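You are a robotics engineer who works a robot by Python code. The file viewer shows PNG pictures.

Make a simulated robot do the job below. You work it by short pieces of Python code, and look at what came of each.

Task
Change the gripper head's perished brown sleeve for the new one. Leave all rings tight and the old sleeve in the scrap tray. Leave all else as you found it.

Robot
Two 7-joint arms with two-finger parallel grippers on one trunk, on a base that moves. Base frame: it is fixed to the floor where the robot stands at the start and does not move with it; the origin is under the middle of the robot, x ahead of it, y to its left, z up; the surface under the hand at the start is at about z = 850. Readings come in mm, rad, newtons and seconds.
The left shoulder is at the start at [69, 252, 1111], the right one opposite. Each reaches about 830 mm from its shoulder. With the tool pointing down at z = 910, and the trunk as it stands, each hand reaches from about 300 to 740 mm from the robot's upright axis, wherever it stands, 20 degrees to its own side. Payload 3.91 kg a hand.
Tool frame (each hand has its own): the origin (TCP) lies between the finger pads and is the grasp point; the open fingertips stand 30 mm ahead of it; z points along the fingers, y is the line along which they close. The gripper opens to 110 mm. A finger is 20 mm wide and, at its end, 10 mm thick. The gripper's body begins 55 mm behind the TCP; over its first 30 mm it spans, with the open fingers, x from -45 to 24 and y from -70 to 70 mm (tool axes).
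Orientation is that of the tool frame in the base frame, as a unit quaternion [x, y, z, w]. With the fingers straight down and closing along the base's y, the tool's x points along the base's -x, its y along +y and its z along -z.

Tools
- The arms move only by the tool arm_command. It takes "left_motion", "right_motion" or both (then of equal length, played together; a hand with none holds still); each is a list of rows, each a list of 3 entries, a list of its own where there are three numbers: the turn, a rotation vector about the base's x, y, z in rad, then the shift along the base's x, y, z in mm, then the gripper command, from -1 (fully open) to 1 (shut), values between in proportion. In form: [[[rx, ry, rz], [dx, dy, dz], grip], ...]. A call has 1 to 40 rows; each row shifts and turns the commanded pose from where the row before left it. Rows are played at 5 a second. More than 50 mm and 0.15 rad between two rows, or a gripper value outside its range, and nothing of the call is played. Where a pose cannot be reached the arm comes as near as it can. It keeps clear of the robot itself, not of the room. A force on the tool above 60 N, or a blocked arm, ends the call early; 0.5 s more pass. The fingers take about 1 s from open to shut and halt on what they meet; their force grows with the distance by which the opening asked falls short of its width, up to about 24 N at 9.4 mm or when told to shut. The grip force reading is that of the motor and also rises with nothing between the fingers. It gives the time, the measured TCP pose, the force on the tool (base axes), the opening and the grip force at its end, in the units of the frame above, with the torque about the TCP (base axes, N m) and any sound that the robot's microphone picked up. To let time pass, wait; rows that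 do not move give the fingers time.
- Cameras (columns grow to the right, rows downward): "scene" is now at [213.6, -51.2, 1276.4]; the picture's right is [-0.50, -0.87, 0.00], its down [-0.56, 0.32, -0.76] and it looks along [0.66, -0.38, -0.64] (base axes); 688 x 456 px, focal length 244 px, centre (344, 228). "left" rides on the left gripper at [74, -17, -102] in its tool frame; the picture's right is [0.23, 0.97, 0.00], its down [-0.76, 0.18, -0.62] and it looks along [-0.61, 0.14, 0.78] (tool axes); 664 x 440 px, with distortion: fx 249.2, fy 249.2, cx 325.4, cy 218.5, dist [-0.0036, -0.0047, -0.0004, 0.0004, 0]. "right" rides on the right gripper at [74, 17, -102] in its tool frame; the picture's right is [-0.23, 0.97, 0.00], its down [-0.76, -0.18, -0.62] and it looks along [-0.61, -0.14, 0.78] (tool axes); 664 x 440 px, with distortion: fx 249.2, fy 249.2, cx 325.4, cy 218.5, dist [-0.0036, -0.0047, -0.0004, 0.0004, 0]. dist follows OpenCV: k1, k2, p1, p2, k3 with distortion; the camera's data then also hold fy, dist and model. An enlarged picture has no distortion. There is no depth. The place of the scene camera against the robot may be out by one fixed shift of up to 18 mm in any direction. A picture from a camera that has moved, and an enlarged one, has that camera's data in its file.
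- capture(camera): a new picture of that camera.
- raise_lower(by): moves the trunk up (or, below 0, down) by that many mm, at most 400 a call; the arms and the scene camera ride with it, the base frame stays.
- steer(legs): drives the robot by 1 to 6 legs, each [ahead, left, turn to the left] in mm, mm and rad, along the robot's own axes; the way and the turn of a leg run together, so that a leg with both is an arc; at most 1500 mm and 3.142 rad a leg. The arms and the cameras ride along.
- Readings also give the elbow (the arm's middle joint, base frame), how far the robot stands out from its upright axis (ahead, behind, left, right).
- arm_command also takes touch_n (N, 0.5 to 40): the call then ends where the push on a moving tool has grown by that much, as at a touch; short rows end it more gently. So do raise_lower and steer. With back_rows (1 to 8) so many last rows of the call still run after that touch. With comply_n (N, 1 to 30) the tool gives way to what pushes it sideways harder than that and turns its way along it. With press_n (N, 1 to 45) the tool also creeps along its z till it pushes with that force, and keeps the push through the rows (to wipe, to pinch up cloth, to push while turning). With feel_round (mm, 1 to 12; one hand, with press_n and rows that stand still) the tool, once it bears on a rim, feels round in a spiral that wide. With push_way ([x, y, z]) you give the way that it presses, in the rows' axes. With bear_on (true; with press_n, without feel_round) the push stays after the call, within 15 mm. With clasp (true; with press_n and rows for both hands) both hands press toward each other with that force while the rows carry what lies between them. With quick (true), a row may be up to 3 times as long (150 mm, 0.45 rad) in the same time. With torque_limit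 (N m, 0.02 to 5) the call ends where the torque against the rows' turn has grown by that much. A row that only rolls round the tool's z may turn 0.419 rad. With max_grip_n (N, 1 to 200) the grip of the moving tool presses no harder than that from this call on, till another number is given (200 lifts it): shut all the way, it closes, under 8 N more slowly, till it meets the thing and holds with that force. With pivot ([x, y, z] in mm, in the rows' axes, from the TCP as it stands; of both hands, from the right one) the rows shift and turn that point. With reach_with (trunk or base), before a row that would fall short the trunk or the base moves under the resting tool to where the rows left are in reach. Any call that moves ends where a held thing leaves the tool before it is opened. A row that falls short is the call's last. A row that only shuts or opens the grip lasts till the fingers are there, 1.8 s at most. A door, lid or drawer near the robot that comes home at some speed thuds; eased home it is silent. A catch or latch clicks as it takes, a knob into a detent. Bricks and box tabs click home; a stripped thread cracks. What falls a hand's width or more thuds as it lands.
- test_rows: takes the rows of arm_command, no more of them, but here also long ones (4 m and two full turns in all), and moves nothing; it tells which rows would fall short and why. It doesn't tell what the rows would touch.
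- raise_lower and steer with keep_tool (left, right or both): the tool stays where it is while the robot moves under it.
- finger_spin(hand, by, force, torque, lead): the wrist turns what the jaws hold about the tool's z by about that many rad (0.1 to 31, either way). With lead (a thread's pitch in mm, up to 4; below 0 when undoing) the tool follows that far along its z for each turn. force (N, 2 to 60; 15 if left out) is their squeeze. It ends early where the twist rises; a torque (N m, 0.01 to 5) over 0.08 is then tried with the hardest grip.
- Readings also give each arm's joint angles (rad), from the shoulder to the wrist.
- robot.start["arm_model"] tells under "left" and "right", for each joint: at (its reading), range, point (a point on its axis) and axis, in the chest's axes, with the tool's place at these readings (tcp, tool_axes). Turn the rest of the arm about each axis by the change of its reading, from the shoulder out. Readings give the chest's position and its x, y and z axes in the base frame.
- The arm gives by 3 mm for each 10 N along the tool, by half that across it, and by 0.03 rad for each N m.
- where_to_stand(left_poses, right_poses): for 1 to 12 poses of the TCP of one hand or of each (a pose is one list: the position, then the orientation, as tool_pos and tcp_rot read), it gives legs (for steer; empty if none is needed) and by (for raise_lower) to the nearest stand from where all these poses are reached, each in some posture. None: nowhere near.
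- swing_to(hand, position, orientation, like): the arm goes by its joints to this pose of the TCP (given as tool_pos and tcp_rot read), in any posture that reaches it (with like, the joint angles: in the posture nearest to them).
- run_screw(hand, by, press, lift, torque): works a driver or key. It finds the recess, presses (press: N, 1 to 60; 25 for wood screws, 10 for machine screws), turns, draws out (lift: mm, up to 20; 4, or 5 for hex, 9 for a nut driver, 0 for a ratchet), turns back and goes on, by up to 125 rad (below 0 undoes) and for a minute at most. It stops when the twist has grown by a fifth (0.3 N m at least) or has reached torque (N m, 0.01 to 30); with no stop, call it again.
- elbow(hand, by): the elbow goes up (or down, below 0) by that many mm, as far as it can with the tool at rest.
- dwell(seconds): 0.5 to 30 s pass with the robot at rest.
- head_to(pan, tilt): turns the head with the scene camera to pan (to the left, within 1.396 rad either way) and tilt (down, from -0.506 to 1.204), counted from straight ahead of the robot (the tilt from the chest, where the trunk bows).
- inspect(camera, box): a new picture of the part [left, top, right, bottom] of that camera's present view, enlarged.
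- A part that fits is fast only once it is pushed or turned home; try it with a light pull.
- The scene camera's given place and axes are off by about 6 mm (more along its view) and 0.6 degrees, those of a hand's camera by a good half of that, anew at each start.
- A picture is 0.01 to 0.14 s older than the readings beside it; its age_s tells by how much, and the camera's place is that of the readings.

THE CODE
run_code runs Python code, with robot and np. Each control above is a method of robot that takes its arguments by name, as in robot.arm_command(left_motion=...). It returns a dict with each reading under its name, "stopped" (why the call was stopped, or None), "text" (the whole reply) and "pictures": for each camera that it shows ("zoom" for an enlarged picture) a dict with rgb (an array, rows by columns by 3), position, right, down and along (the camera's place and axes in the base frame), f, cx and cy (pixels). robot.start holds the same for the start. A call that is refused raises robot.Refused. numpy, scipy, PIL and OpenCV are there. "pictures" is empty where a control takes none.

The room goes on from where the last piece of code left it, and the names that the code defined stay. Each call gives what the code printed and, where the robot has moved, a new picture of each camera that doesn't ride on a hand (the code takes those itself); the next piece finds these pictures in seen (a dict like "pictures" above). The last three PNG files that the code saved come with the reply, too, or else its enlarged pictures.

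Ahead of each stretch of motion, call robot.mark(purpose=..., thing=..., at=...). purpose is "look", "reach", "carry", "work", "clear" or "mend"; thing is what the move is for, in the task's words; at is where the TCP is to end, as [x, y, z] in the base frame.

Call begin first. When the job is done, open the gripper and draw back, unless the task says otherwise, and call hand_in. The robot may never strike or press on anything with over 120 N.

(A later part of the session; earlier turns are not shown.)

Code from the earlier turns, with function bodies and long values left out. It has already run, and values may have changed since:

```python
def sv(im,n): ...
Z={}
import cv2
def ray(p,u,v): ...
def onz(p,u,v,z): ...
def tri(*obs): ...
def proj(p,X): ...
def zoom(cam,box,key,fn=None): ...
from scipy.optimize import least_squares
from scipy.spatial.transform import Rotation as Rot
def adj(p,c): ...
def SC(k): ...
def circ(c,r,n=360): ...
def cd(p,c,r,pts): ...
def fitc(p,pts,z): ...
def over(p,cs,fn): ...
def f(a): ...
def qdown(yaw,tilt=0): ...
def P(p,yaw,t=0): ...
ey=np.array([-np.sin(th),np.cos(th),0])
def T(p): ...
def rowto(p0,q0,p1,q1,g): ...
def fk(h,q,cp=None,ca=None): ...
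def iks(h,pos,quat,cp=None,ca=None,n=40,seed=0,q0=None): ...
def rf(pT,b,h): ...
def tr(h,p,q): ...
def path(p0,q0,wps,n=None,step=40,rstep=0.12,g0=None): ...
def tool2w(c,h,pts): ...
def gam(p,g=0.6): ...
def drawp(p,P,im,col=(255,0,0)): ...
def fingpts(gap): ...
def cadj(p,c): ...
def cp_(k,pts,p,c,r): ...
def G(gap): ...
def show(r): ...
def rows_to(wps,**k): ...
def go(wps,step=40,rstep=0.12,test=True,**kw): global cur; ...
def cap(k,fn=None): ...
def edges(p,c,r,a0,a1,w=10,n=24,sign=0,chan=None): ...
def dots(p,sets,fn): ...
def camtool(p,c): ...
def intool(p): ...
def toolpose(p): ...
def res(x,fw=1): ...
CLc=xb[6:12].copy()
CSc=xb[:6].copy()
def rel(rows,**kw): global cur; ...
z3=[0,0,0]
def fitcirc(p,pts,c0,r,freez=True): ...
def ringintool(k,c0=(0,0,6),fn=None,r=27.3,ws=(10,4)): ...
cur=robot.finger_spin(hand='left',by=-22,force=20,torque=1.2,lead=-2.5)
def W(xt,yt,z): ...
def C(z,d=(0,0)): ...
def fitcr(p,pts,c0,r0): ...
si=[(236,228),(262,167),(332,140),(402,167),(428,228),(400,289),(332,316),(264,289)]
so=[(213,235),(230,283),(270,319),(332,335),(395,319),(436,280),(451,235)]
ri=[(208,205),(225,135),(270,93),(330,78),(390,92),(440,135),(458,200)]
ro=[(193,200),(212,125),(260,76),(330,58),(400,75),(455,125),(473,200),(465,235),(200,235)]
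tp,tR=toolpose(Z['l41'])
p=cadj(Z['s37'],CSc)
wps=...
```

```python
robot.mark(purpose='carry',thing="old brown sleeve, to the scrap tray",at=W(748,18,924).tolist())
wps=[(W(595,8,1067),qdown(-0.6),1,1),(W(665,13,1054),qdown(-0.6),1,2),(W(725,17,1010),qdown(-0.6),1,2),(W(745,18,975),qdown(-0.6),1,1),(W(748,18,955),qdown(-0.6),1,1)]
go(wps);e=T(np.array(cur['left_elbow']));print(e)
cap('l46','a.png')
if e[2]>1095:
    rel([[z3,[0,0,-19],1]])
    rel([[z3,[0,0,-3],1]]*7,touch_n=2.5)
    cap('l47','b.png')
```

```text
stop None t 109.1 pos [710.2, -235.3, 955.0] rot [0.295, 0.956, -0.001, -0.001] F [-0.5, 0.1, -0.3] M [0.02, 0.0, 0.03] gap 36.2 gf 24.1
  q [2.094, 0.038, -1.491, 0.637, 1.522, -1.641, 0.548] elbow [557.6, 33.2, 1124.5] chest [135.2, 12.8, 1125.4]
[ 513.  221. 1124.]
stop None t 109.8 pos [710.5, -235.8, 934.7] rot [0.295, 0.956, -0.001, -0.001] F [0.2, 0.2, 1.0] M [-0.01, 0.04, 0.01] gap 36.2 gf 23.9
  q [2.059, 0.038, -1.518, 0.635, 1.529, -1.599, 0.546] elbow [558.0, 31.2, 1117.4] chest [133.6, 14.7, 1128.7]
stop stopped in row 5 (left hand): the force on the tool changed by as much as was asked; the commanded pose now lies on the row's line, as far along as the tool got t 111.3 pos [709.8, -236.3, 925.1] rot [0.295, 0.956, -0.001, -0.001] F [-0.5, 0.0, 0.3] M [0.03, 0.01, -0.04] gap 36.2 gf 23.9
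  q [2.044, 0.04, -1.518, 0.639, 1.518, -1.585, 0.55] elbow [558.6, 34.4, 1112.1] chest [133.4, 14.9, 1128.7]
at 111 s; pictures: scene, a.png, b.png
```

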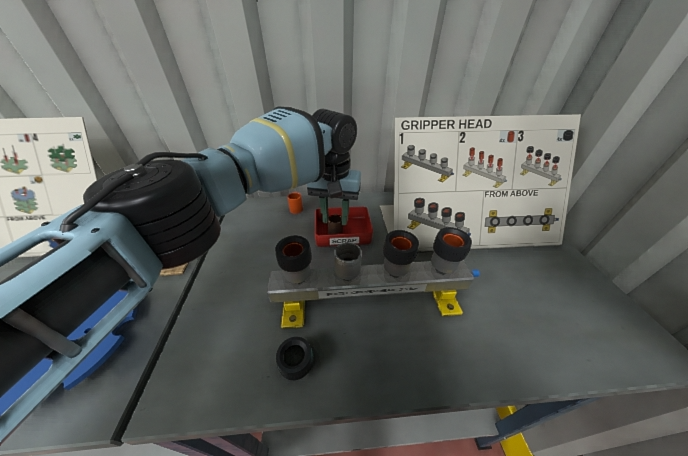

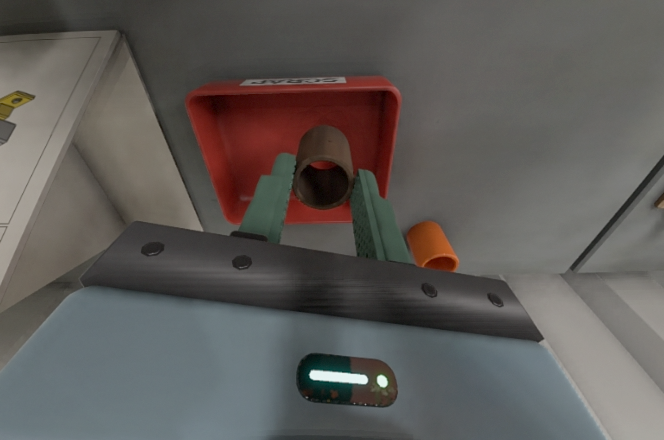

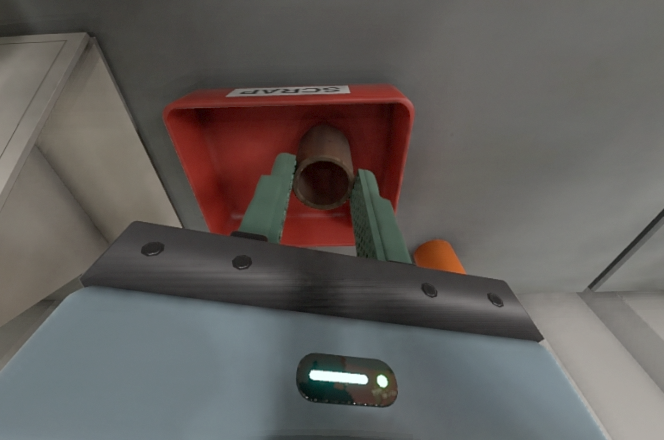

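```python
p=cadj(Z['s46'],CSc)
top=[(243,163),(265,125),(305,107),(345,105),(390,116),(418,147),(400,180),(360,200),(320,203),(270,191)]
print(fitc(p,top,900),fitc(p,[(278,355),(305,375),(345,380),(390,372),(425,355),(441,330)],852))
zoom('left',[400,228,480,282],'l48');sv(gam(Z['l48'],0.9),'a.png')
pl=cadj(Z['l22'],CLc)
print('l22',fitc(pl,[(289,312),(310,270),(360,233),(425,215),(470,223),(486,250),(465,292),(410,331),(345,348),(303,337)],900))
p46=cadj(Z['l46'],CLc);print('l46',onz(p46,442,265,900))
TILT=0.38;YAW=-0.6
Rn=Rot.from_quat(qdown(YAW,TILT)).as_matrix()
def graspTCP(topc,d=8.5,xo=2): return np.array(topc)-[0,0,d]-Rn@np.array([xo,0,30])
g=graspTCP([853,-174,900]);print(g)
p0=np.array(cur['left_tool_pos'])
wps=[(p0+[0,0,28],qdown(YAW,0.0),G(54),1),(g+[-45,-22,45],qdown(YAW,0.26),G(58),3),(g+[0,0,26],qdown(YAW,TILT),G(58),2),(g,qdown(YAW,TILT),G(58),2)]
print(robot.test_rows(left_motion=rows_to(wps))['text'])
for a in iks('left',g,qdown(YAW,TILT),cur['chest position'],cur['chest axes'],n=6,q0=cur['left_joint angles']): print(a[0].round(2),round(a[1],2),T(a[2]))
```

```text
(array([ 850.1, -171.9,  900. ]), np.float64(19.02), array([-0.2,  0.4,  0.9, -0.2, -0.9, -0.3,  0.4,  0.9, -0.1, -1. ])) (array([ 851. , -171.6,  852. ]), np.float64(19.28), array([-0.1,  0.3, -0.1, -0.3,  0.3, -0.1]))
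l22 (array([ 855.5, -172.5,  900. ]), np.float64(19.09), array([-0.1,  0.2,  0.4, -0.1, -0.3, -0.1,  0.2,  0.3,  0.1, -0.5]))
l46 [ 853.3433 -169.9744  900.    ]
[ 845.349  -168.7657  920.1018]
every row is in reach
[ 1.96  0.31 -1.39  0.76  1.25 -1.25  0.42] 0.71 [ 521.  308. 1092.]
[ 1.95  0.31 -1.35  0.76  1.21 -1.27  0.41] 0.71 [ 521.  308. 1088.]
[ 1.91  0.3  -1.25  0.76  1.13 -1.3   0.4 ] 0.7 [ 520.  306. 1080.]
[ 1.88  0.28 -1.13  0.76  1.03 -1.34  0.37] 0.67 [ 519.  302. 1070.]
at 111 s; pictures: scene, a.png
```

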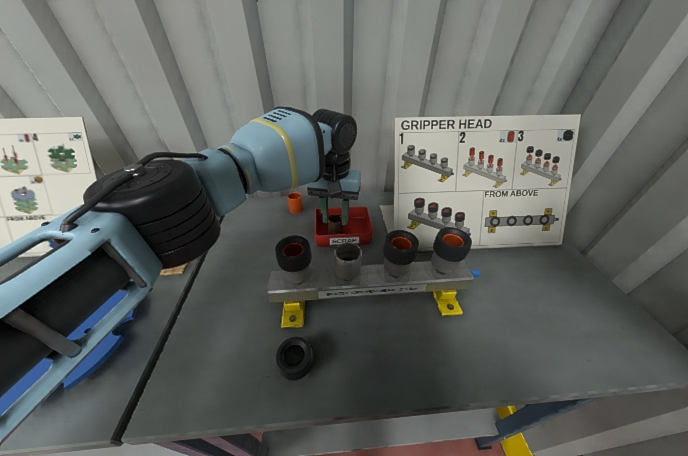

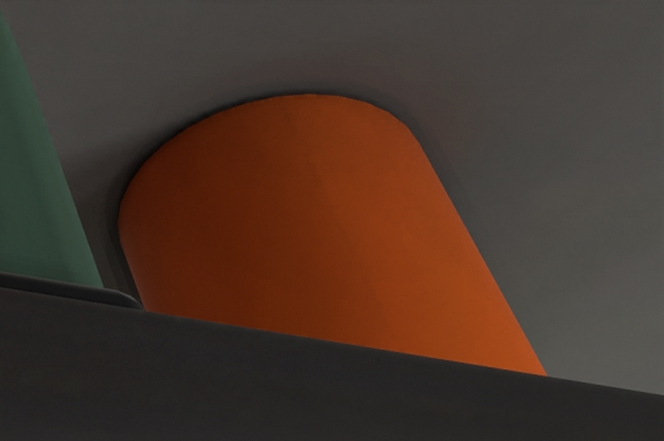

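```python
robot.mark(purpose='clear',thing="old sleeve in the scrap tray",at=(p0+[0,0,28]).tolist())
rel([[z3,z3,G(52)]])
g=graspTCP([853,-171.5,900])
robot.mark(purpose='reach',thing="new sleeve",at=g.round(1).tolist())
p0=np.array(cur['left_tool_pos'])
go([(p0+[0,0,28],qdown(YAW,0.0),G(54),1),(g+[-45,-22,45],qdown(YAW,0.26),G(58),3),(g+[0,0,24],qdown(YAW,TILT),G(58),2)])
cap('l50','a.png');zoom('left',[255,110,395,215],'l51');sv(gam(Z['l51'],0.8),'b.png');print(toolpose(Z['l51'])[0])
```

```text
stop None t 111.8 pos [709.7, -236.3, 925.0] rot [0.295, 0.956, -0.001, -0.001] F [0.7, -0.8, -0.5] M [0.02, -0.02, 0.0] gap 51.9 gf 0.1
  q [2.044, 0.04, -1.518, 0.641, 1.518, -1.585, 0.55] elbow [558.6, 34.4, 1112.1] chest [133.4, 14.9, 1128.7]
stop None t 113.5 pos [844.6, -166.6, 944.3] rot [0.291, 0.939, -0.055, 0.178] F [-0.7, -0.5, -0.8] M [-0.03, -0.02, 0.03] gap 58.1 gf 0.0
  q [2.042, 0.325, -1.48, 0.787, 1.342, -1.269, 0.429] elbow [598.1, 118.5, 1111.1] chest [134.9, 14.6, 1127.4]
[ 845.2625 -166.9048  943.3615]
at 113 s; pictures: scene, a.png, b.png
```

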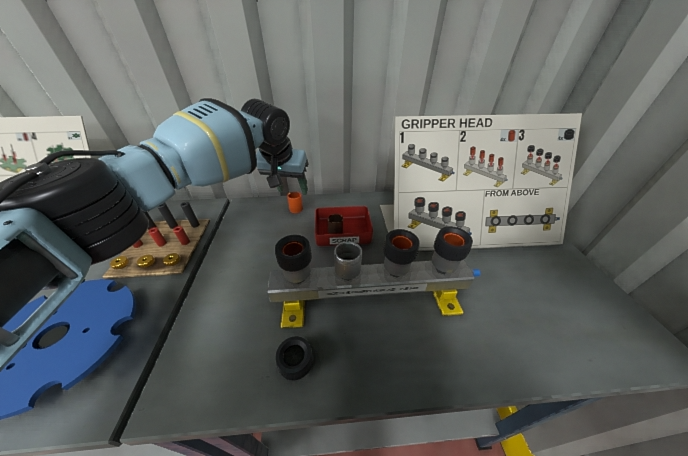

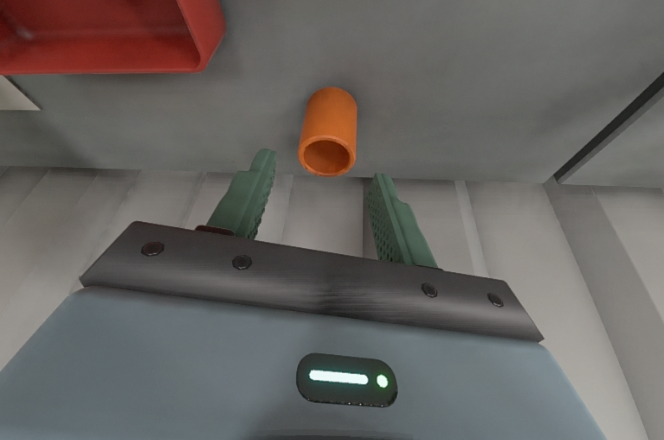

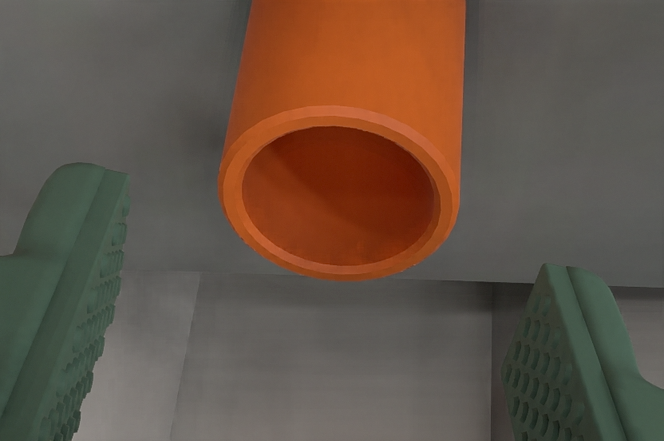

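```python
p=cadj(Z['l51'],CLc)
so2=[(218,185),(232,145),(275,116),(335,105),(400,121),(445,160),(460,200),(445,240),(400,271),(340,281),(280,267),(235,231)]
e=edges(p,np.array([853,-171.,899]),19,0,180,w=18,sign=-1,chan=[1,-0.5,-0.5],n=30)
for z in(897,899,901): print(z,fitc(p,so2,z)[:2],fitc(p,e,z)[:2])
zoom('left',[280,75,380,185],'l52');p2=cadj(Z['l52'],CLc)
eb=edges(p2,np.array([853,-171.,853]),19,200,340,w=18,sign=-1,chan=[1,-0.5,-0.5],n=30)
for z in(851,853,855): print(z,fitc(p2,eb,z)[:2])
dots(p2,[eb],'a.png');dots(p,[e],'b.png')
```

```text
897 (array([ 857.2, -174.3,  897. ]), np.float64(19.09)) (array([ 857.1, -174.3,  897. ]), np.float64(19.04))
899 (array([ 855.3, -173.4,  899. ]), np.float64(18.76)) (array([ 855.3, -173.4,  899. ]), np.float64(18.72))
901 (array([ 853.4, -172.5,  901. ]), np.float64(18.44)) (array([ 853.4, -172.5,  901. ]), np.float64(18.4))
851 (array([ 855.4, -173.4,  851. ]), np.float64(18.74))
853 (array([ 854.1, -172.7,  853. ]), np.float64(18.51))
855 (array([ 852.8, -172.1,  855. ]), np.float64(18.28))
at 113 s; pictures: a.png, b.png
```

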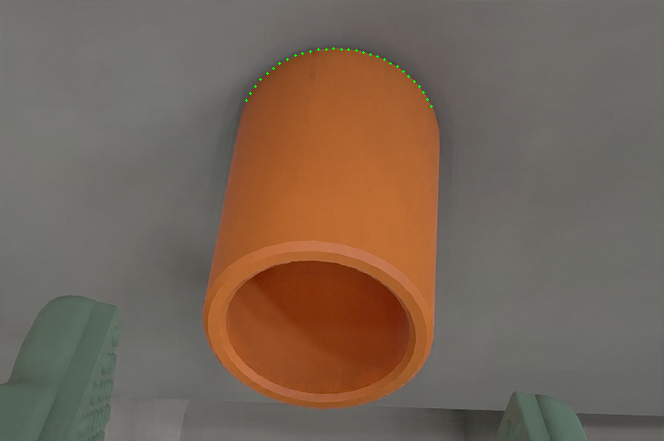

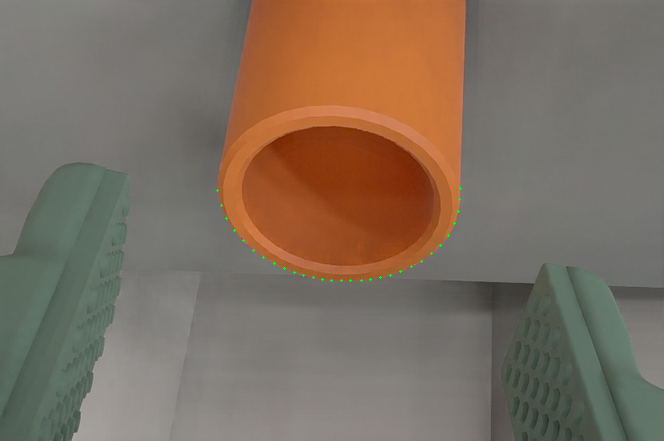

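```python
tp,tR=toolpose(Z['l51'])
d=graspTCP([855.3,-173.4,899.7],d=9)-tp+0.45*tR[:,1];print(d)
rel([[z3,[d[0],d[1],d[2]+9],G(54)],[z3,[0,0,-9],G(48)],[z3,z3,1]])
gripnew=cur
cap('l53');zoom('left',[255,90,395,215],'l54');sv(gam(Z['l54'],0.8),'a.png');print(toolpose(Z['l54'])[0])
zoom('scene',[265,165,325,220],'s54');sv(gam(Z['s54'],0.8),'b.png')
```

```text
[  2.6395  -0.8888 -24.0591]
stop None t 115.2 pos [848.4, -167.7, 920.8] rot [0.29, 0.939, -0.054, 0.179] F [-0.3, -1.0, 0.7] M [0.03, -0.02, 0.0] gap 36.7 gf 23.6
  q [2.004, 0.311, -1.478, 0.756, 1.325, -1.23, 0.419] elbow [594.1, 113.4, 1097.9] chest [134.9, 14.4, 1127.4]
[ 847.161  -167.6425  920.3369]
at 115 s; pictures: scene, a.png, b.png
```

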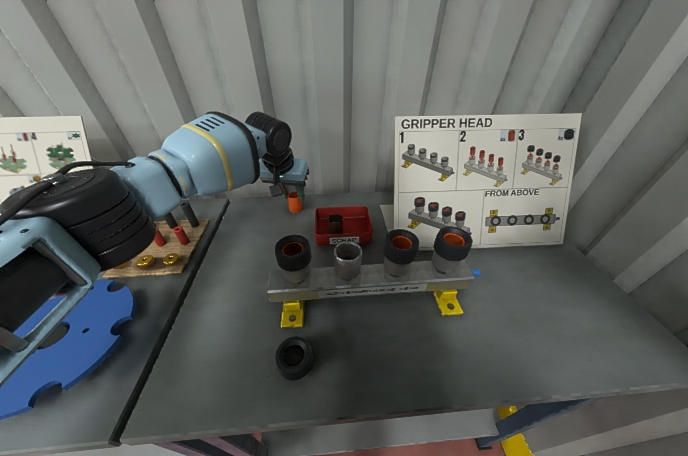

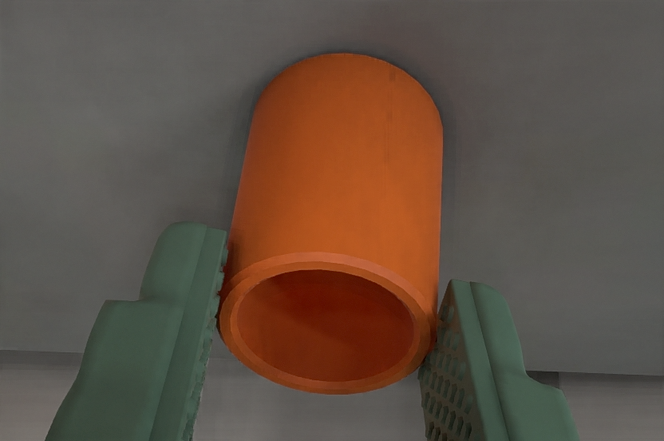

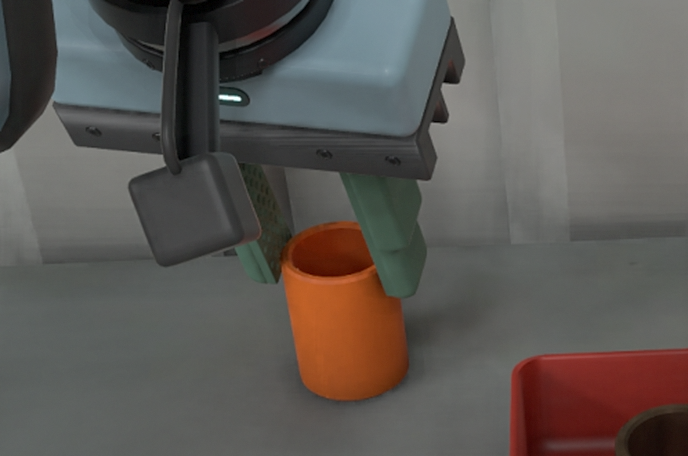

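```python
cup=np.array([532.0,-187.1,0]);qn=qdown(YAW,TILT)
tcpc=cup+[-7.6,5.6,0]
robot.mark(purpose='carry',thing="new sleeve, into the empty cup",at=(tcpc+[0,0,1014]).round(1).tolist())
p0=np.array(cur['left_tool_pos'])
go([(p0+[0,0,12],qn,1,1),(W(845,127,965),qn,1,1),(W(795,103,1035),qn,1,2),(W(705,55,1080),qn,1,3),(W(605,15,1086),qn,1,3),(tcpc+[8,-3,1078],qn,1,2),(tcpc+[0,0,1062],qn,1,1)])
cap('l60','a.png');zoom('left',[265,60,385,200],'l61');sv(gam(Z['l61'],0.8),'b.png');print(toolpose(Z['l61'])[0])
zoom('scene',[305,200,390,285],'s61');sv(gam(Z['s61'],0.8),'c.png')
```

```text
stop None t 118.2 pos [523.2, -181.2, 1062.2] rot [0.289, 0.938, -0.054, 0.181] F [-0.5, -0.1, -0.4] M [0.01, -0.02, 0.03] gap 36.7 gf 24.3
  q [2.297, 0.361, -1.421, 1.888, 1.457, -1.688, 1.463] elbow [596.4, 134.1, 1185.4] chest [136.0, 13.9, 1120.8]
[ 522.755  -182.1909 1061.3983]
at 118 s; pictures: scene, a.png, b.png, c.png
```

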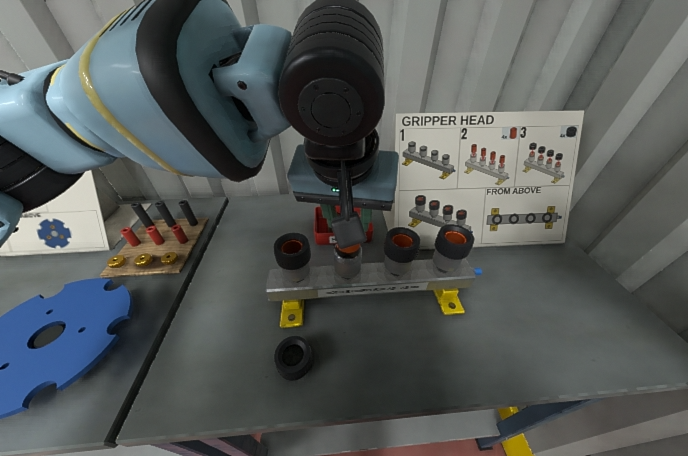

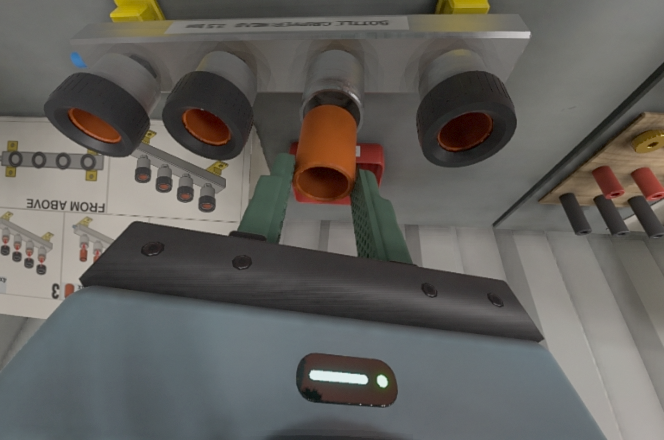

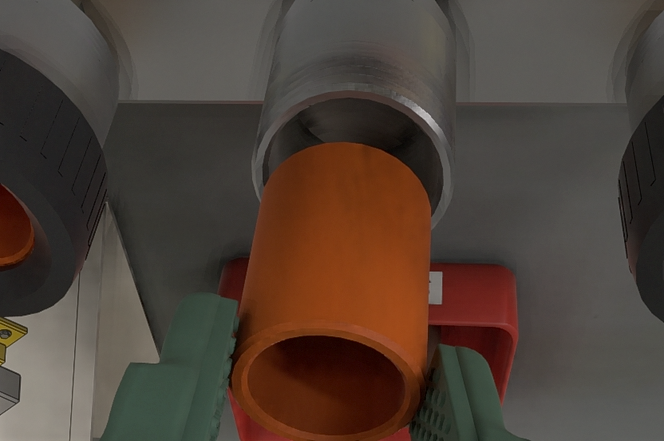

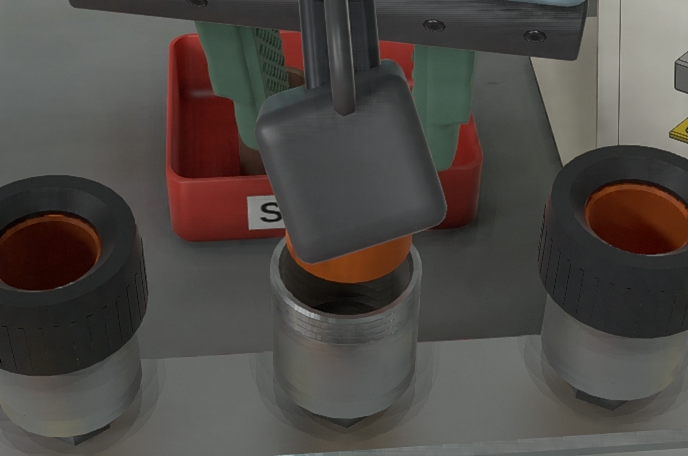

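```python
p=cadj(Z['l61'],CLc);tp,tR=toolpose(Z['l61'])
zb=tp[2]-68.6
eb=edges(p,np.array([531,-187.,zb]),18.7,200,340,w=18,sign=-1,chan=[1,-0.5,-0.5],n=30)
for z in(zb-2,zb,zb+2): print('bottom',fitc(p,eb,z)[:2])
zoom('left',[285,150,365,212],'l62');p2=cadj(Z['l62'],CLc)
et=edges(p2,np.array([531,-187.,zb+47.5]),18.7,25,155,w=18,sign=-1,chan=[0,1,-1],n=30)
for z in(zb+45.5,zb+47.5,zb+49.5): print('top',fitc(p2,et,z)[:2])
zoom('left',[292,78,372,135],'l63');p3=cadj(Z['l63'],CLc)
over(p3,[([532,-187.1,981.5],20.5),([532,-187.1,981.5],23)],'a.png');dots(p,[eb],'b.png');dots(p2,[et],'c.png')
```

```text
bottom (array([ 531.9, -188.6,  990.8]), np.float64(18.99))
bottom (array([ 530.4, -187.8,  992.8]), np.float64(18.73))
bottom (array([ 528.9, -187.1,  994.8]), np.float64(18.46))
top (array([ 534. , -189.6, 1038.3]), np.float64(18.27))
top (array([ 531.7, -188.5, 1040.3]), np.float64(17.88))
top (array([ 529.4, -187.3, 1042.3]), np.float64(17.49))
at 118 s; pictures: a.png, b.png, c.png
```

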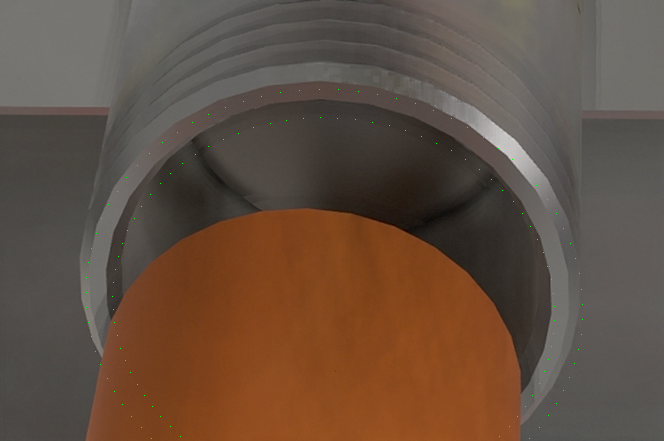

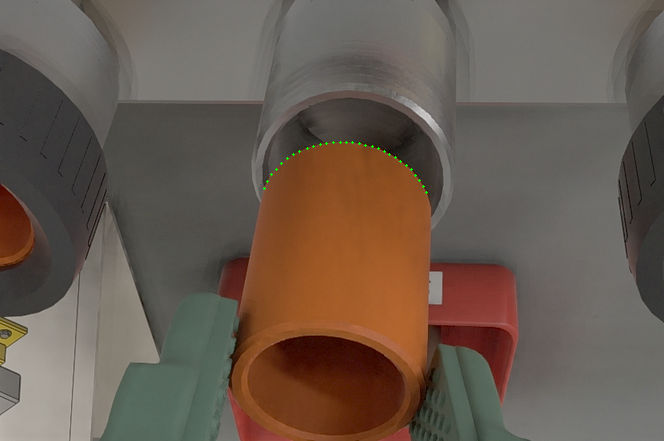

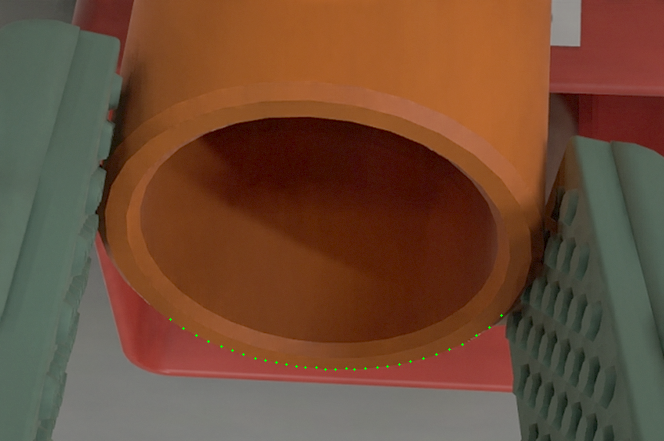

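```python
rin=[(106,275),(112,235),(140,178),(200,130),(260,108),(325,99),(400,109),(470,146),(525,205),(551,270),(548,335),(530,385)]
rout=[(80,265),(92,205),(135,140),(200,92),(260,70),(325,62),(400,71),(480,110),(545,175),(578,260),(572,340),(545,400),(86,320)]
for z in(979.5,980.5,981.5,982.5): print(z,fitc(p3,rin,z)[:2],fitc(p3,rout,z-1)[:2])
ti=[(140,212),(165,160),(230,127),(310,117),(400,135),(470,185),(497,245),(480,295),(420,333),(340,343),(250,325),(175,277)]
for z in(zb+45.5,zb+47.5): print('top inner',fitc(p2,ti,z)[:2])
```

```text
979.5 (array([ 531.9, -187.6,  979.5]), np.float64(20.91)) (array([ 531.9, -187.6,  978.5]), np.float64(23.4))
980.5 (array([ 531.2, -187.3,  980.5]), np.float64(20.77)) (array([ 531.2, -187.3,  979.5]), np.float64(23.25))
981.5 (array([ 530.4, -187. ,  981.5]), np.float64(20.63)) (array([ 530.5, -186.9,  980.5]), np.float64(23.1))
982.5 (array([ 529.7, -186.6,  982.5]), np.float64(20.5)) (array([ 529.8, -186.6,  981.5]), np.float64(22.95))
top inner (array([ 532.8, -188.8, 1038.3]), np.float64(15.28))
top inner (array([ 530.5, -187.7, 1040.3]), np.float64(14.95))
at 118 s; pictures: none, as the robot has not moved
```

```python
z_before=cur['left_tool_pos'][2]
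rel([[z3,[0.1,0.8,-5],1]]+[[z3,[0,0,-5],1]]*7+[[z3,[0,0,-2],1]]*7,touch_n=3.5)
print('travel',z_before-cur['left_tool_pos'][2])
cap('l64');zoom('left',[265,105,385,215],'l65');sv(gam(Z['l65'],0.8),'a.png');print(toolpose(Z['l65'])[0])
```

```text
stop stopped in row 15 (left hand): the force on the tool changed by as much as was asked; the commanded pose now lies on the row's line, as far along as the tool got t 121.8 pos [523.9, -180.9, 1013.7] rot [0.289, 0.938, -0.054, 0.181] F [-0.4, 0.0, 1.0] M [-0.02, 0.01, 0.01] gap 36.7 gf 24.0
  q [2.211, 0.377, -1.475, 1.939, 1.36, -1.639, 1.497] elbow [599.5, 131.9, 1158.1] chest [135.8, 13.9, 1120.8]
travel 48.5
[ 523.588  -179.8719 1012.8358]
at 122 s; pictures: scene, a.png
```

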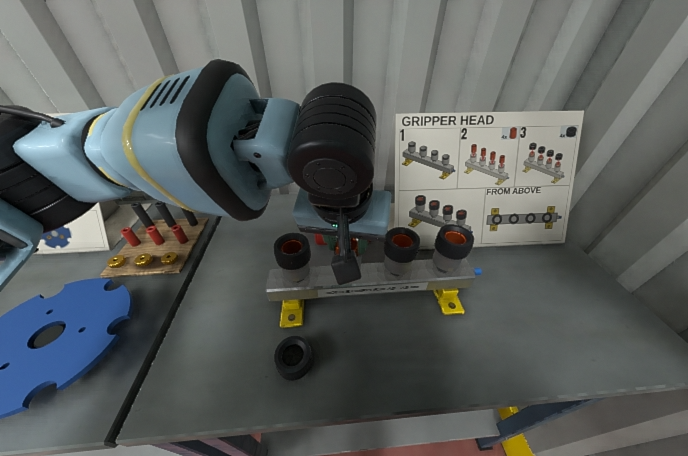

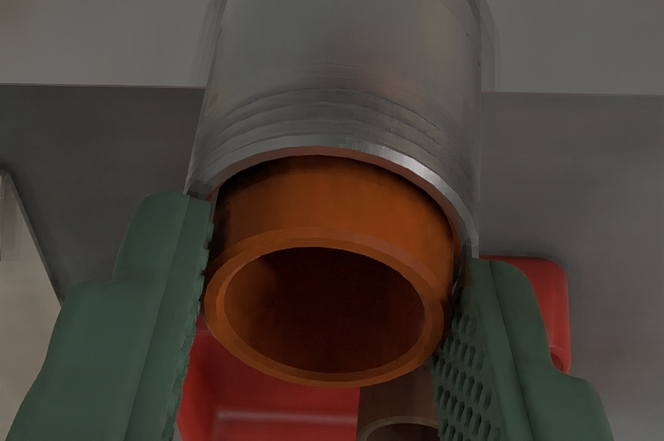

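```python
p0=np.array(cur['left_tool_pos'])
robot.mark(purpose='clear',thing="new sleeve in its cup",at=(p0+[0,0,30]).tolist())
rel([[z3,z3,G(50)]])
robot.mark(purpose='reach',thing="ring on the table",at=[454.4,-57.9,886.0])
qv=qdown(-0.6)
go([(p0+[-4,3,32],qdown(-0.6,0.33),G(54),1),(W(515,35,1054),qdown(-0.6,0.16),G(62),2),(W(475,75,1042),qdown(-0.6,0.04),G(70),2),(W(452,95,1000),qv,G(74),1),(W(447,100,920),qv,G(74),3)],step=48)
cap('l70');zoom('left',[245,100,405,225],'l71');print(ringintool('l71',c0=(0.6,-0.4,40.3),fn='a.png'),toolpose(Z['l71'])[0])
zoom('scene',[305,205,390,290],'s71');sv(gam(Z['s71']),'b.png')
```

```text
stop None t 122.3 pos [523.9, -180.9, 1013.7] rot [0.289, 0.938, -0.054, 0.181] F [-0.1, 0.4, -1.3] M [0.02, 0.01, -0.01] gap 50.0 gf 0.1
  q [2.211, 0.377, -1.475, 1.939, 1.36, -1.639, 1.497] elbow [599.5, 131.9, 1158.1] chest [135.9, 13.9, 1120.8]
Traceback (most recent call last):
  File "code50", line 7, in <module>
    go([(p0+[-4,3,32],qdown(-0.6,0.33),G(54),1),(W(515,35,1054),qdown(-0.6,0.16),G(62),2),(W(475,75,1042),qdown(-0.6,0.04),G(70),2),(W(452,95,1000),qv,G(74),1),(W(447,100,920),qv,G(74),3)],step=48)
    ~~^^^^^^^^^^^^^^^^^^^^^^^^^^^^^^^^^^^^^^^^^^^^^^^^^^^^^^^^^^^^^^^^^^^^^^^^^^^^^^^^^^^^^^^^^^^^^^^^^^^^^^^^^^^^^^^^^^^^^^^^^^^^^^^^^^^^^^^^^^^^^^^^^^^^^^^^^^^^^^^^^^^^^^^^^^^^^^^^^^^^^^^^^^^^^^^
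  File "code24", line 14, in go
    cur=robot.arm_command(left_motion=rows,**kw);show(cur);return cur
Refused: row 6 steps farther than a row can; nothing moved
at 122 s; pictures: scene
```

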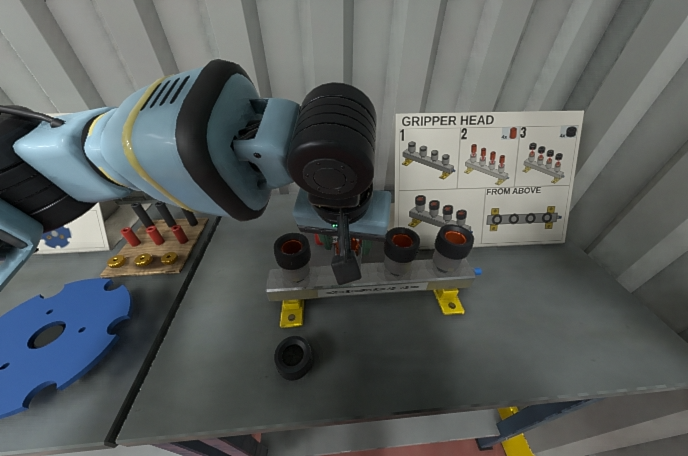

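```python
go([(p0+[-4,3,32],qdown(-0.6,0.33),G(54),1),(W(515,35,1054),qdown(-0.6,0.16),G(62),2),(W(475,75,1042),qdown(-0.6,0.04),G(70),2),(W(452,95,1000),qv,G(74),2),(W(447,100,920),qv,G(74),3)])
cap('l70');zoom('left',[245,100,405,225],'l71');print(ringintool('l71',c0=(0.6,-0.4,40.3),fn='a.png'),toolpose(Z['l71'])[0])
zoom('scene',[305,205,390,290],'s71');sv(gam(Z['s71']),'b.png')
```

```text
stop None t 124.7 pos [454.5, -56.8, 917.9] rot [0.295, 0.955, 0.0, 0.001] F [-0.1, 0.0, -0.2] M [0.01, 0.02, 0.02] gap 73.9 gf 0.0
  q [2.033, 0.597, -1.56, 2.267, 1.539, -1.581, 1.62] elbow [613.9, 202.1, 1106.4] chest [135.2, 14.8, 1125.7]
(array([ 0.2786, -0.3979, 39.1007]), 0.2050430955657612) [452.4105 -58.3826 917.7175]
at 125 s; pictures: scene, a.png, b.png
```

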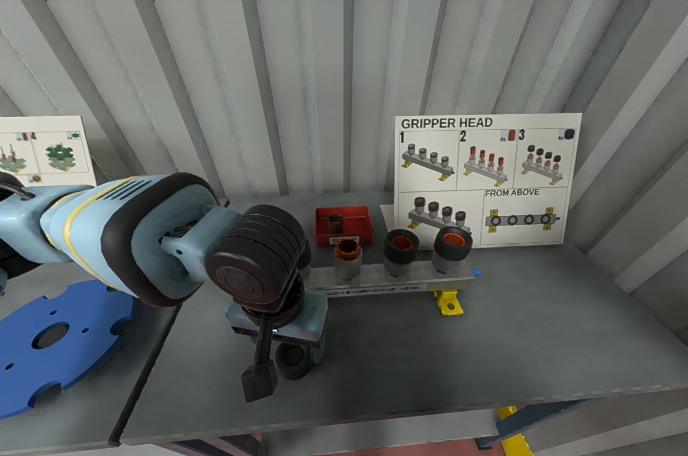

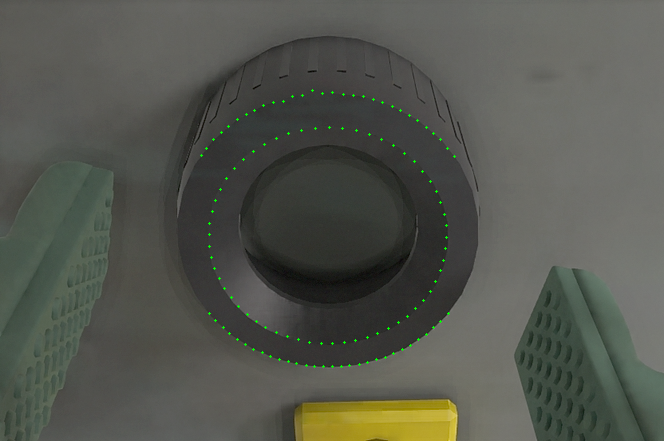

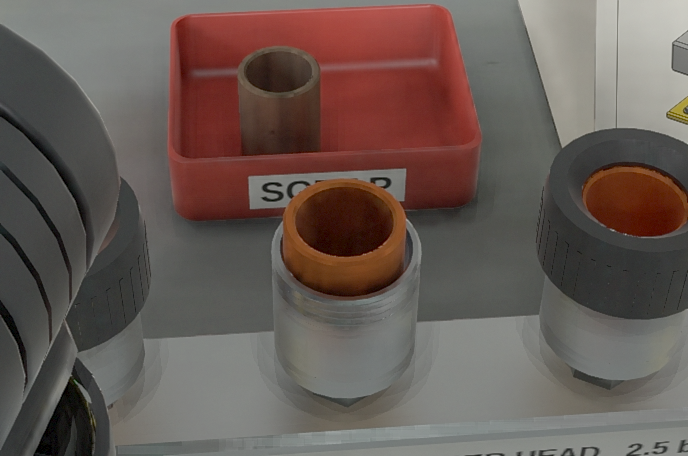

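```python
rel([[z3,[-0.2,0.15,-22],G(70)],[z3,[0,0,-10.5],G(66)],[z3,z3,1]])
cap('l72');zoom('left',[235,115,415,245],'l73');print(ringintool('l73'),toolpose(Z['l73'])[0])
if 53<cur['left_finger_gap']<59:
    robot.mark(purpose='carry',thing="ring, back onto its cup",at=C(1015).tolist())
    p0=np.array(cur['left_tool_pos'])
    go([(p0+[0,0,20],qv,1,1),(W(450,97,1000),qv,1,2),(W(480,70,1046),qv,1,2),(W(535,25,1050),qv,1,2),(C(1040,(-3,3)),qv,1,1),(C(1034),qv,1,1)])
    cap('l74');zoom('left',[255,95,395,240],'l75');print(ringintool('l75'),toolpose(Z['l75'])[0]);sv(gam(Z['l75']),'a.png')
    zoom('scene',[305,205,390,290],'s75');sv(gam(Z['s75']),'b.png')
```

```text
stop None t 126.6 pos [454.6, -58.1, 885.9] rot [0.295, 0.955, 0.0, 0.001] F [0.0, 0.5, 0.4] M [0.05, 0.0, -0.01] gap 56.2 gf 24.1
  q [1.97, 0.597, -1.609, 2.257, 1.445, -1.55, 1.614] elbow [614.4, 207.1, 1085.6] chest [135.1, 14.8, 1125.7]
(array([ 0.3847, -0.3965,  6.8113]), 0.23626747023585531) [453.9723 -58.6187 885.5933]
stop None t 128.8 pos [532.2, -187.9, 1033.8] rot [0.295, 0.956, 0.0, -0.003] F [0.2, -0.4, -0.9] M [0.0, 0.02, -0.01] gap 56.2 gf 24.0
  q [2.199, 0.298, -1.433, 1.595, 1.71, -1.742, 1.269] elbow [592.5, 110.9, 1165.3] chest [133.7, 13.9, 1128.5]
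(array([ 0.3507, -0.4232,  6.907 ]), 0.27859512821106097) [ 533.3468 -186.8719 1034.3927]
at 129 s; pictures: scene, a.png, b.png
```

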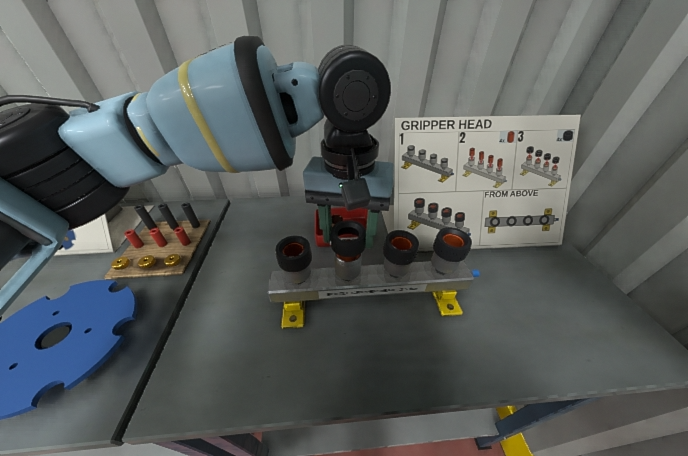

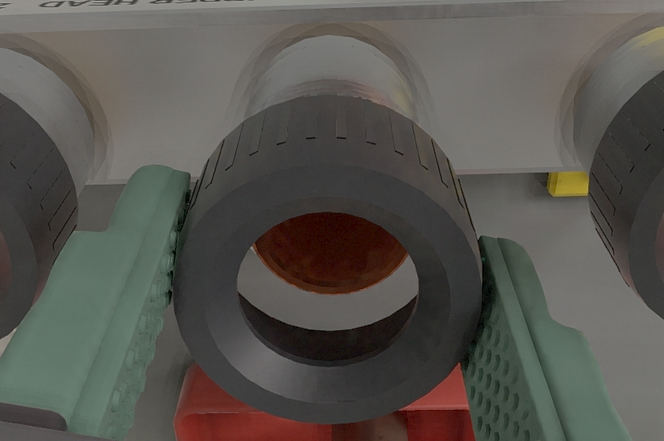

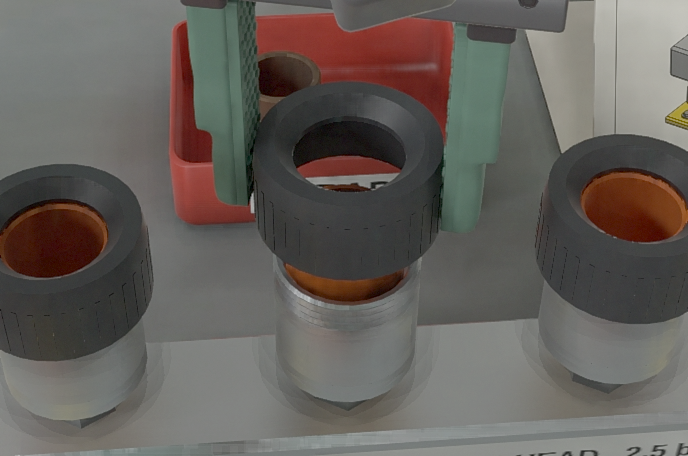

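```python
def ringworld(k,c0,fn=None,arcs=((30,150,1),(215,325,1)),ws=(14,5),r=27.3,cam=None):
    p=cadj(Z[k],CLc if cam is None else cam);c=np.array(c0,float)
    for w in ws:
        e=np.concatenate([edges(p,c,r,a,b,w=w,sign=s,n=30) for a,b,s in arcs])
        c,sd=fitcirc(p,e,c,r)
    if fn: dots(p,[e,proj(p,circ(c,21.6,60))],fn)
    return c,sd
sp=88.5*ey
zoom('left',[395,90,535,215],'l76');zoom('left',[125,100,265,225],'l77')
c1=ringworld('l76',C(998.5)+sp,'a.png',arcs=((-10,130,1),(190,290,1)));c3=ringworld('l77',C(998.5)-sp,'b.png',arcs=((85,190,1),(240,340,1)))
print(c1,c3,(c1[0]+c3[0])/2,np.linalg.norm(c1[0]-c3[0])/2)
tp,tR=toolpose(Z['l75']);print('held ring',tp+tR@np.array([0.35,-0.42,6.9]))
p=cadj(Z['l75'],CLc);e=edges(p,C(992),18.72,45,135,w=14,sign=-1,chan=[1,-.5,-.5]);print('sleeve',fitcirc(p,e,C(992),18.72,False));dots(p,[e],'c.png')
```

```text
(array([ 561.3037, -103.8365, 1001.8555]), 0.5643133086925236) (array([ 503.3963, -271.677 ,  998.7444]), 0.27890227113145283) [ 532.35   -187.7567 1000.2999] 88.78822162853888
held ring [ 532.7888 -187.0264 1027.4951]
sleeve (array([ 533.704 , -186.4465]), 0.21516082037219963)
at 129 s; pictures: a.png, b.png, c.png
```

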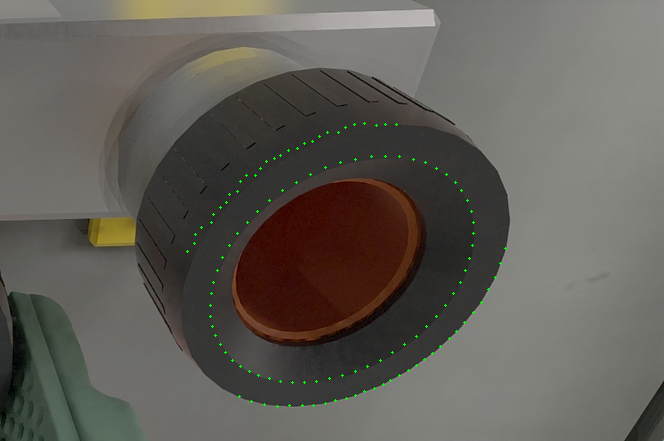

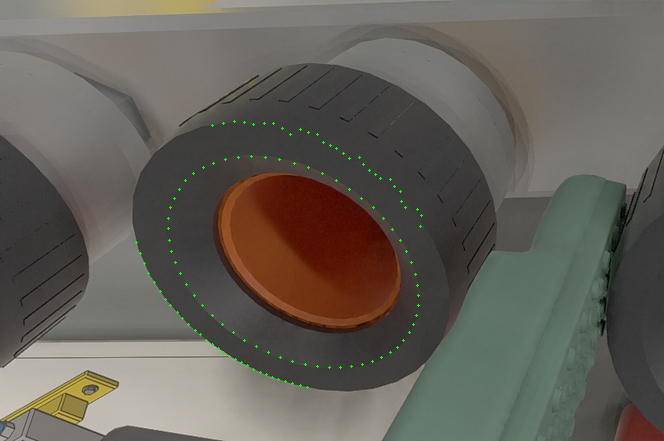

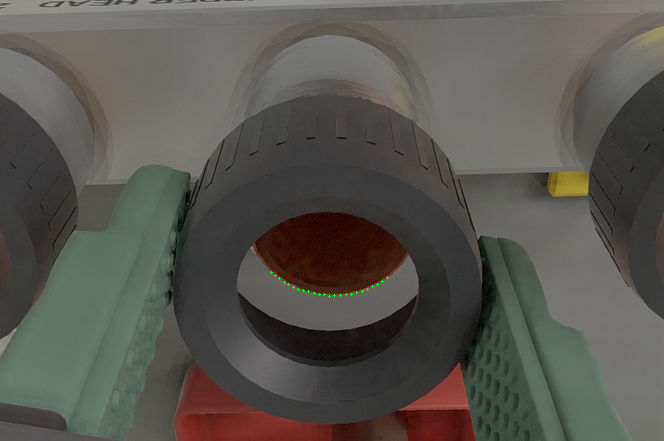

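```python
A=cadj(Z['l40'],CLc);B=cadj(Z['l74'],CLc)
gA=cv2.cvtColor(gam(Z['l40']),cv2.COLOR_RGB2GRAY);gB=cv2.cvtColor(gam(Z['l74']),cv2.COLOR_RGB2GRAY)
feat=[(465,160,993),(190,170,993),(61,174,993),(127,70,863),(434,55,863),(385,90,900),(160,100,900),(490,95,915),(440,195,1000),(185,205,1000),(60,208,1000),(510,150,1000),(145,160,1000),(622,190,870),(598,233,890)]
X=[];U=[]
for u,v,z in feat:
    n,s_,er=cv2.calcOpticalFlowPyrLK(gA,gB,np.float32([[u,v]]),None,winSize=(27,27),maxLevel=2)
    X.append(onz(A,u,v,z));U.append(n[0])
X=np.array(X);U=np.array(U)
f=lambda a:np.r_[(proj(adj(B,a),X)-U).ravel()/0.15,a[3:]/0.0015]
s=least_squares(f,np.zeros(6),loss='cauchy',x_scale=[1,1,1,.001,.001,.001]);print(s.x,(s.fun[:-3]*0.15).round(2))
tpA,tRA=toolpose(Z['l41']);cupA=tpA+tRA@np.array([0.8,0.35,54.5]);print('cup in view A',cupA)
held=tp+s.x[:3]+Rot.from_rotvec(s.x[3:]).apply(tR@np.array([0.35,-0.42,6.9])+tp-B['position'])-(tp-B['position'])
print('held',held,'shift',cupA-held,'tool z',tR[:,2])
```

```text
[-1.3114 -0.6147  0.0404  0.0003  0.0014  0.0019] [-3.25  1.95  4.64  3.13 -6.06 -4.01 -0.07  0.03 -0.02  0.11  0.74 -0.16 -0.11  0.04  0.82 -0.15 -0.04 -0.59  3.48  0.42  0.29 -0.05  0.03  0.08  0.01 -0.61
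  0.   -0.01  0.    0.03]
cup in view A [ 531.3445 -187.323   981.4426]
held [ 531.37   -187.4746 1027.4285] shift [ -0.0256   0.1515 -45.9859] tool z [-0.0046 -0.0008 -1.    ]
at 129 s; pictures: none, as the robot has not moved
```

```python
z_before=cur['left_tool_pos'][2]
rel([[[0,-0.004,0],[0,0.15,-4],1]]+[[z3,[0,0,-4],1]]*2+[[z3,[0,0,-2],1]]*9,touch_n=4)
print('travel',z_before-cur['left_tool_pos'][2])
cap('l78');zoom('left',[235,115,415,245],'l79');print(ringintool('l79',fn='a.png'),toolpose(Z['l79'])[0])
zoom('scene',[290,195,410,295],'s79');sv(gam(Z['s79']),'b.png')
```

```text
stop stopped in row 9 (left hand): the force on the tool changed by as much as was asked; the commanded pose now lies on the row's line, as far along as the tool got t 131.2 pos [532.1, -187.1, 1014.7] rot [0.295, 0.955, -0.001, 0.002] F [-0.6, 0.2, 0.4] M [0.03, 0.0, -0.01] gap 56.2 gf 23.8
  q [2.168, 0.307, -1.449, 1.621, 1.674, -1.716, 1.279] elbow [594.1, 114.3, 1157.3] chest [133.7, 13.7, 1128.5]
travel 19.09999999999991
(array([-0.3433, -0.4021,  7.1024]), 0.3159980752677875) [ 531.3858 -186.3747 1016.3546]
at 131 s; pictures: scene, a.png, b.png
```

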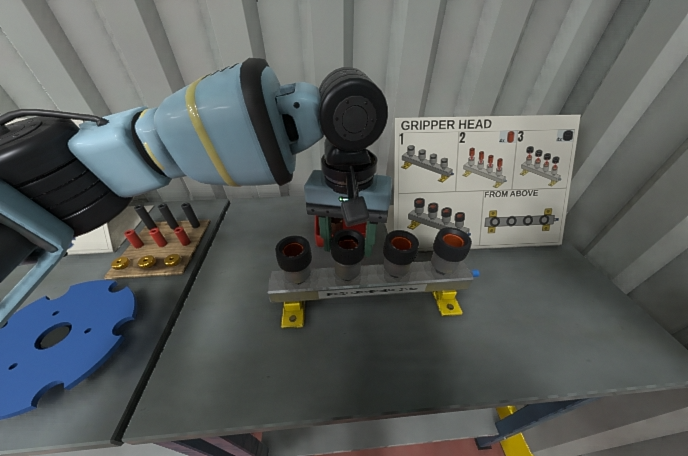

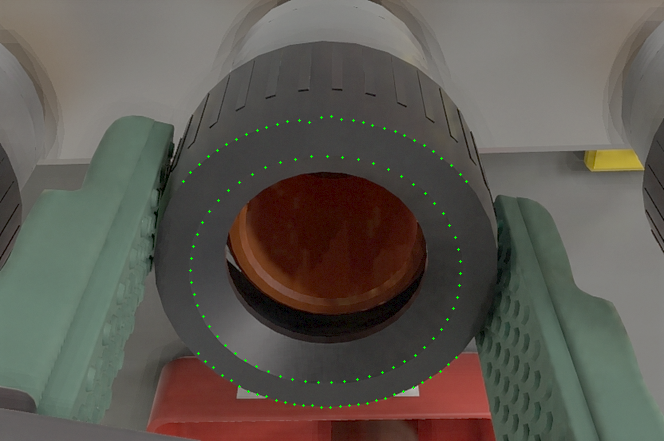

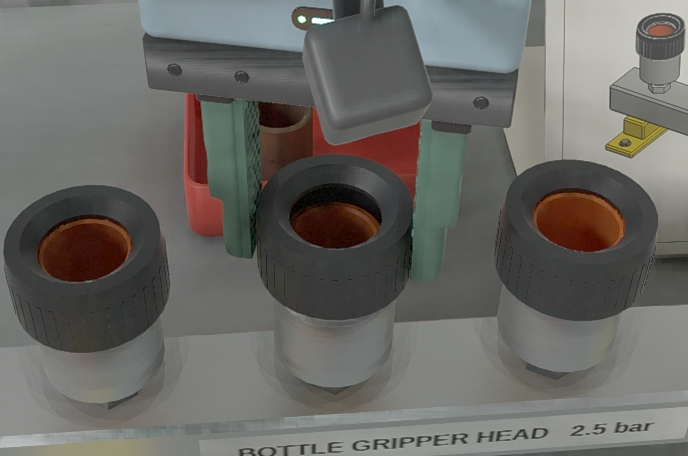

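```python
robot.mark(purpose='work',thing="screw the ring back on",at=C(1006).tolist())
cur=robot.finger_spin(hand='left',by=7.0,force=20,torque=0.25,lead=3);print(cur['text'])
cap('l80');zoom('left',[235,115,415,245],'l81');print(ringintool('l81',fn='a.png'),toolpose(Z['l81'])[0])
zoom('scene',[290,195,410,295],'s81');sv(gam(Z['s81']),'b.png')
```

```text
t: 156.0
left_tool_pos: [532.5, -187.1, 1011.0]
left_tcp_rot: [0.614, 0.789, -0.005, 0.004]
left_wrist_force: [-1.2, -0.3, 0.6]
left_mean force: [-0.03, -0.11, 0.02]
left_moment: [-0.01, -0.01, 0.02]
left_finger_gap: 71.1
left_finger_force: 0.1
left_joint angles: [1.885, 0.225, -1.082, 1.623, 1.396, -2.009, 0.541]
left_elbow: [585.6, 88.5, 1074.2]
right_tool_pos: [166.5, -471.1, 1177.7]
right_tcp_rot: [0.272, 0.962, -0.001, 0.001]
right_wrist_force: [0.2, -0.2, 0.7]
right_mean force: [0.06, -0.18, -0.22]
right_moment: [0.0, 0.0, 0.01]
right_finger_gap: 109.8
right_finger_force: 0.1
right_joint angles: [0.609, 2.019, 0.433, 2.025, -0.909, 1.815, -2.529]
right_elbow: [-128.3, -460.7, 1277.3]
trunk travel left (down, up): [-384.0, 131.0]
robot x, y, heading: [94.2, 41.0, -0.548]
stands out: [551.0, 297.0, 371.0, 626.0]
chest position: [134.2, 14.8, 1129.1]
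chest axes: [[0.7504, -0.46, -0.4747], [0.5226, 0.8526, 0.0], [0.4047, -0.2481, 0.8801]]
head pan, tilt: [0.12, 0.723]
fingers rolled: 6.999
strokes: 4
(array([ 0.7906, -0.3906,  7.6298]), 0.3534889145755137) [ 532.3677 -187.1558 1010.8003]
at 156 s; pictures: scene, a.png, b.png
```

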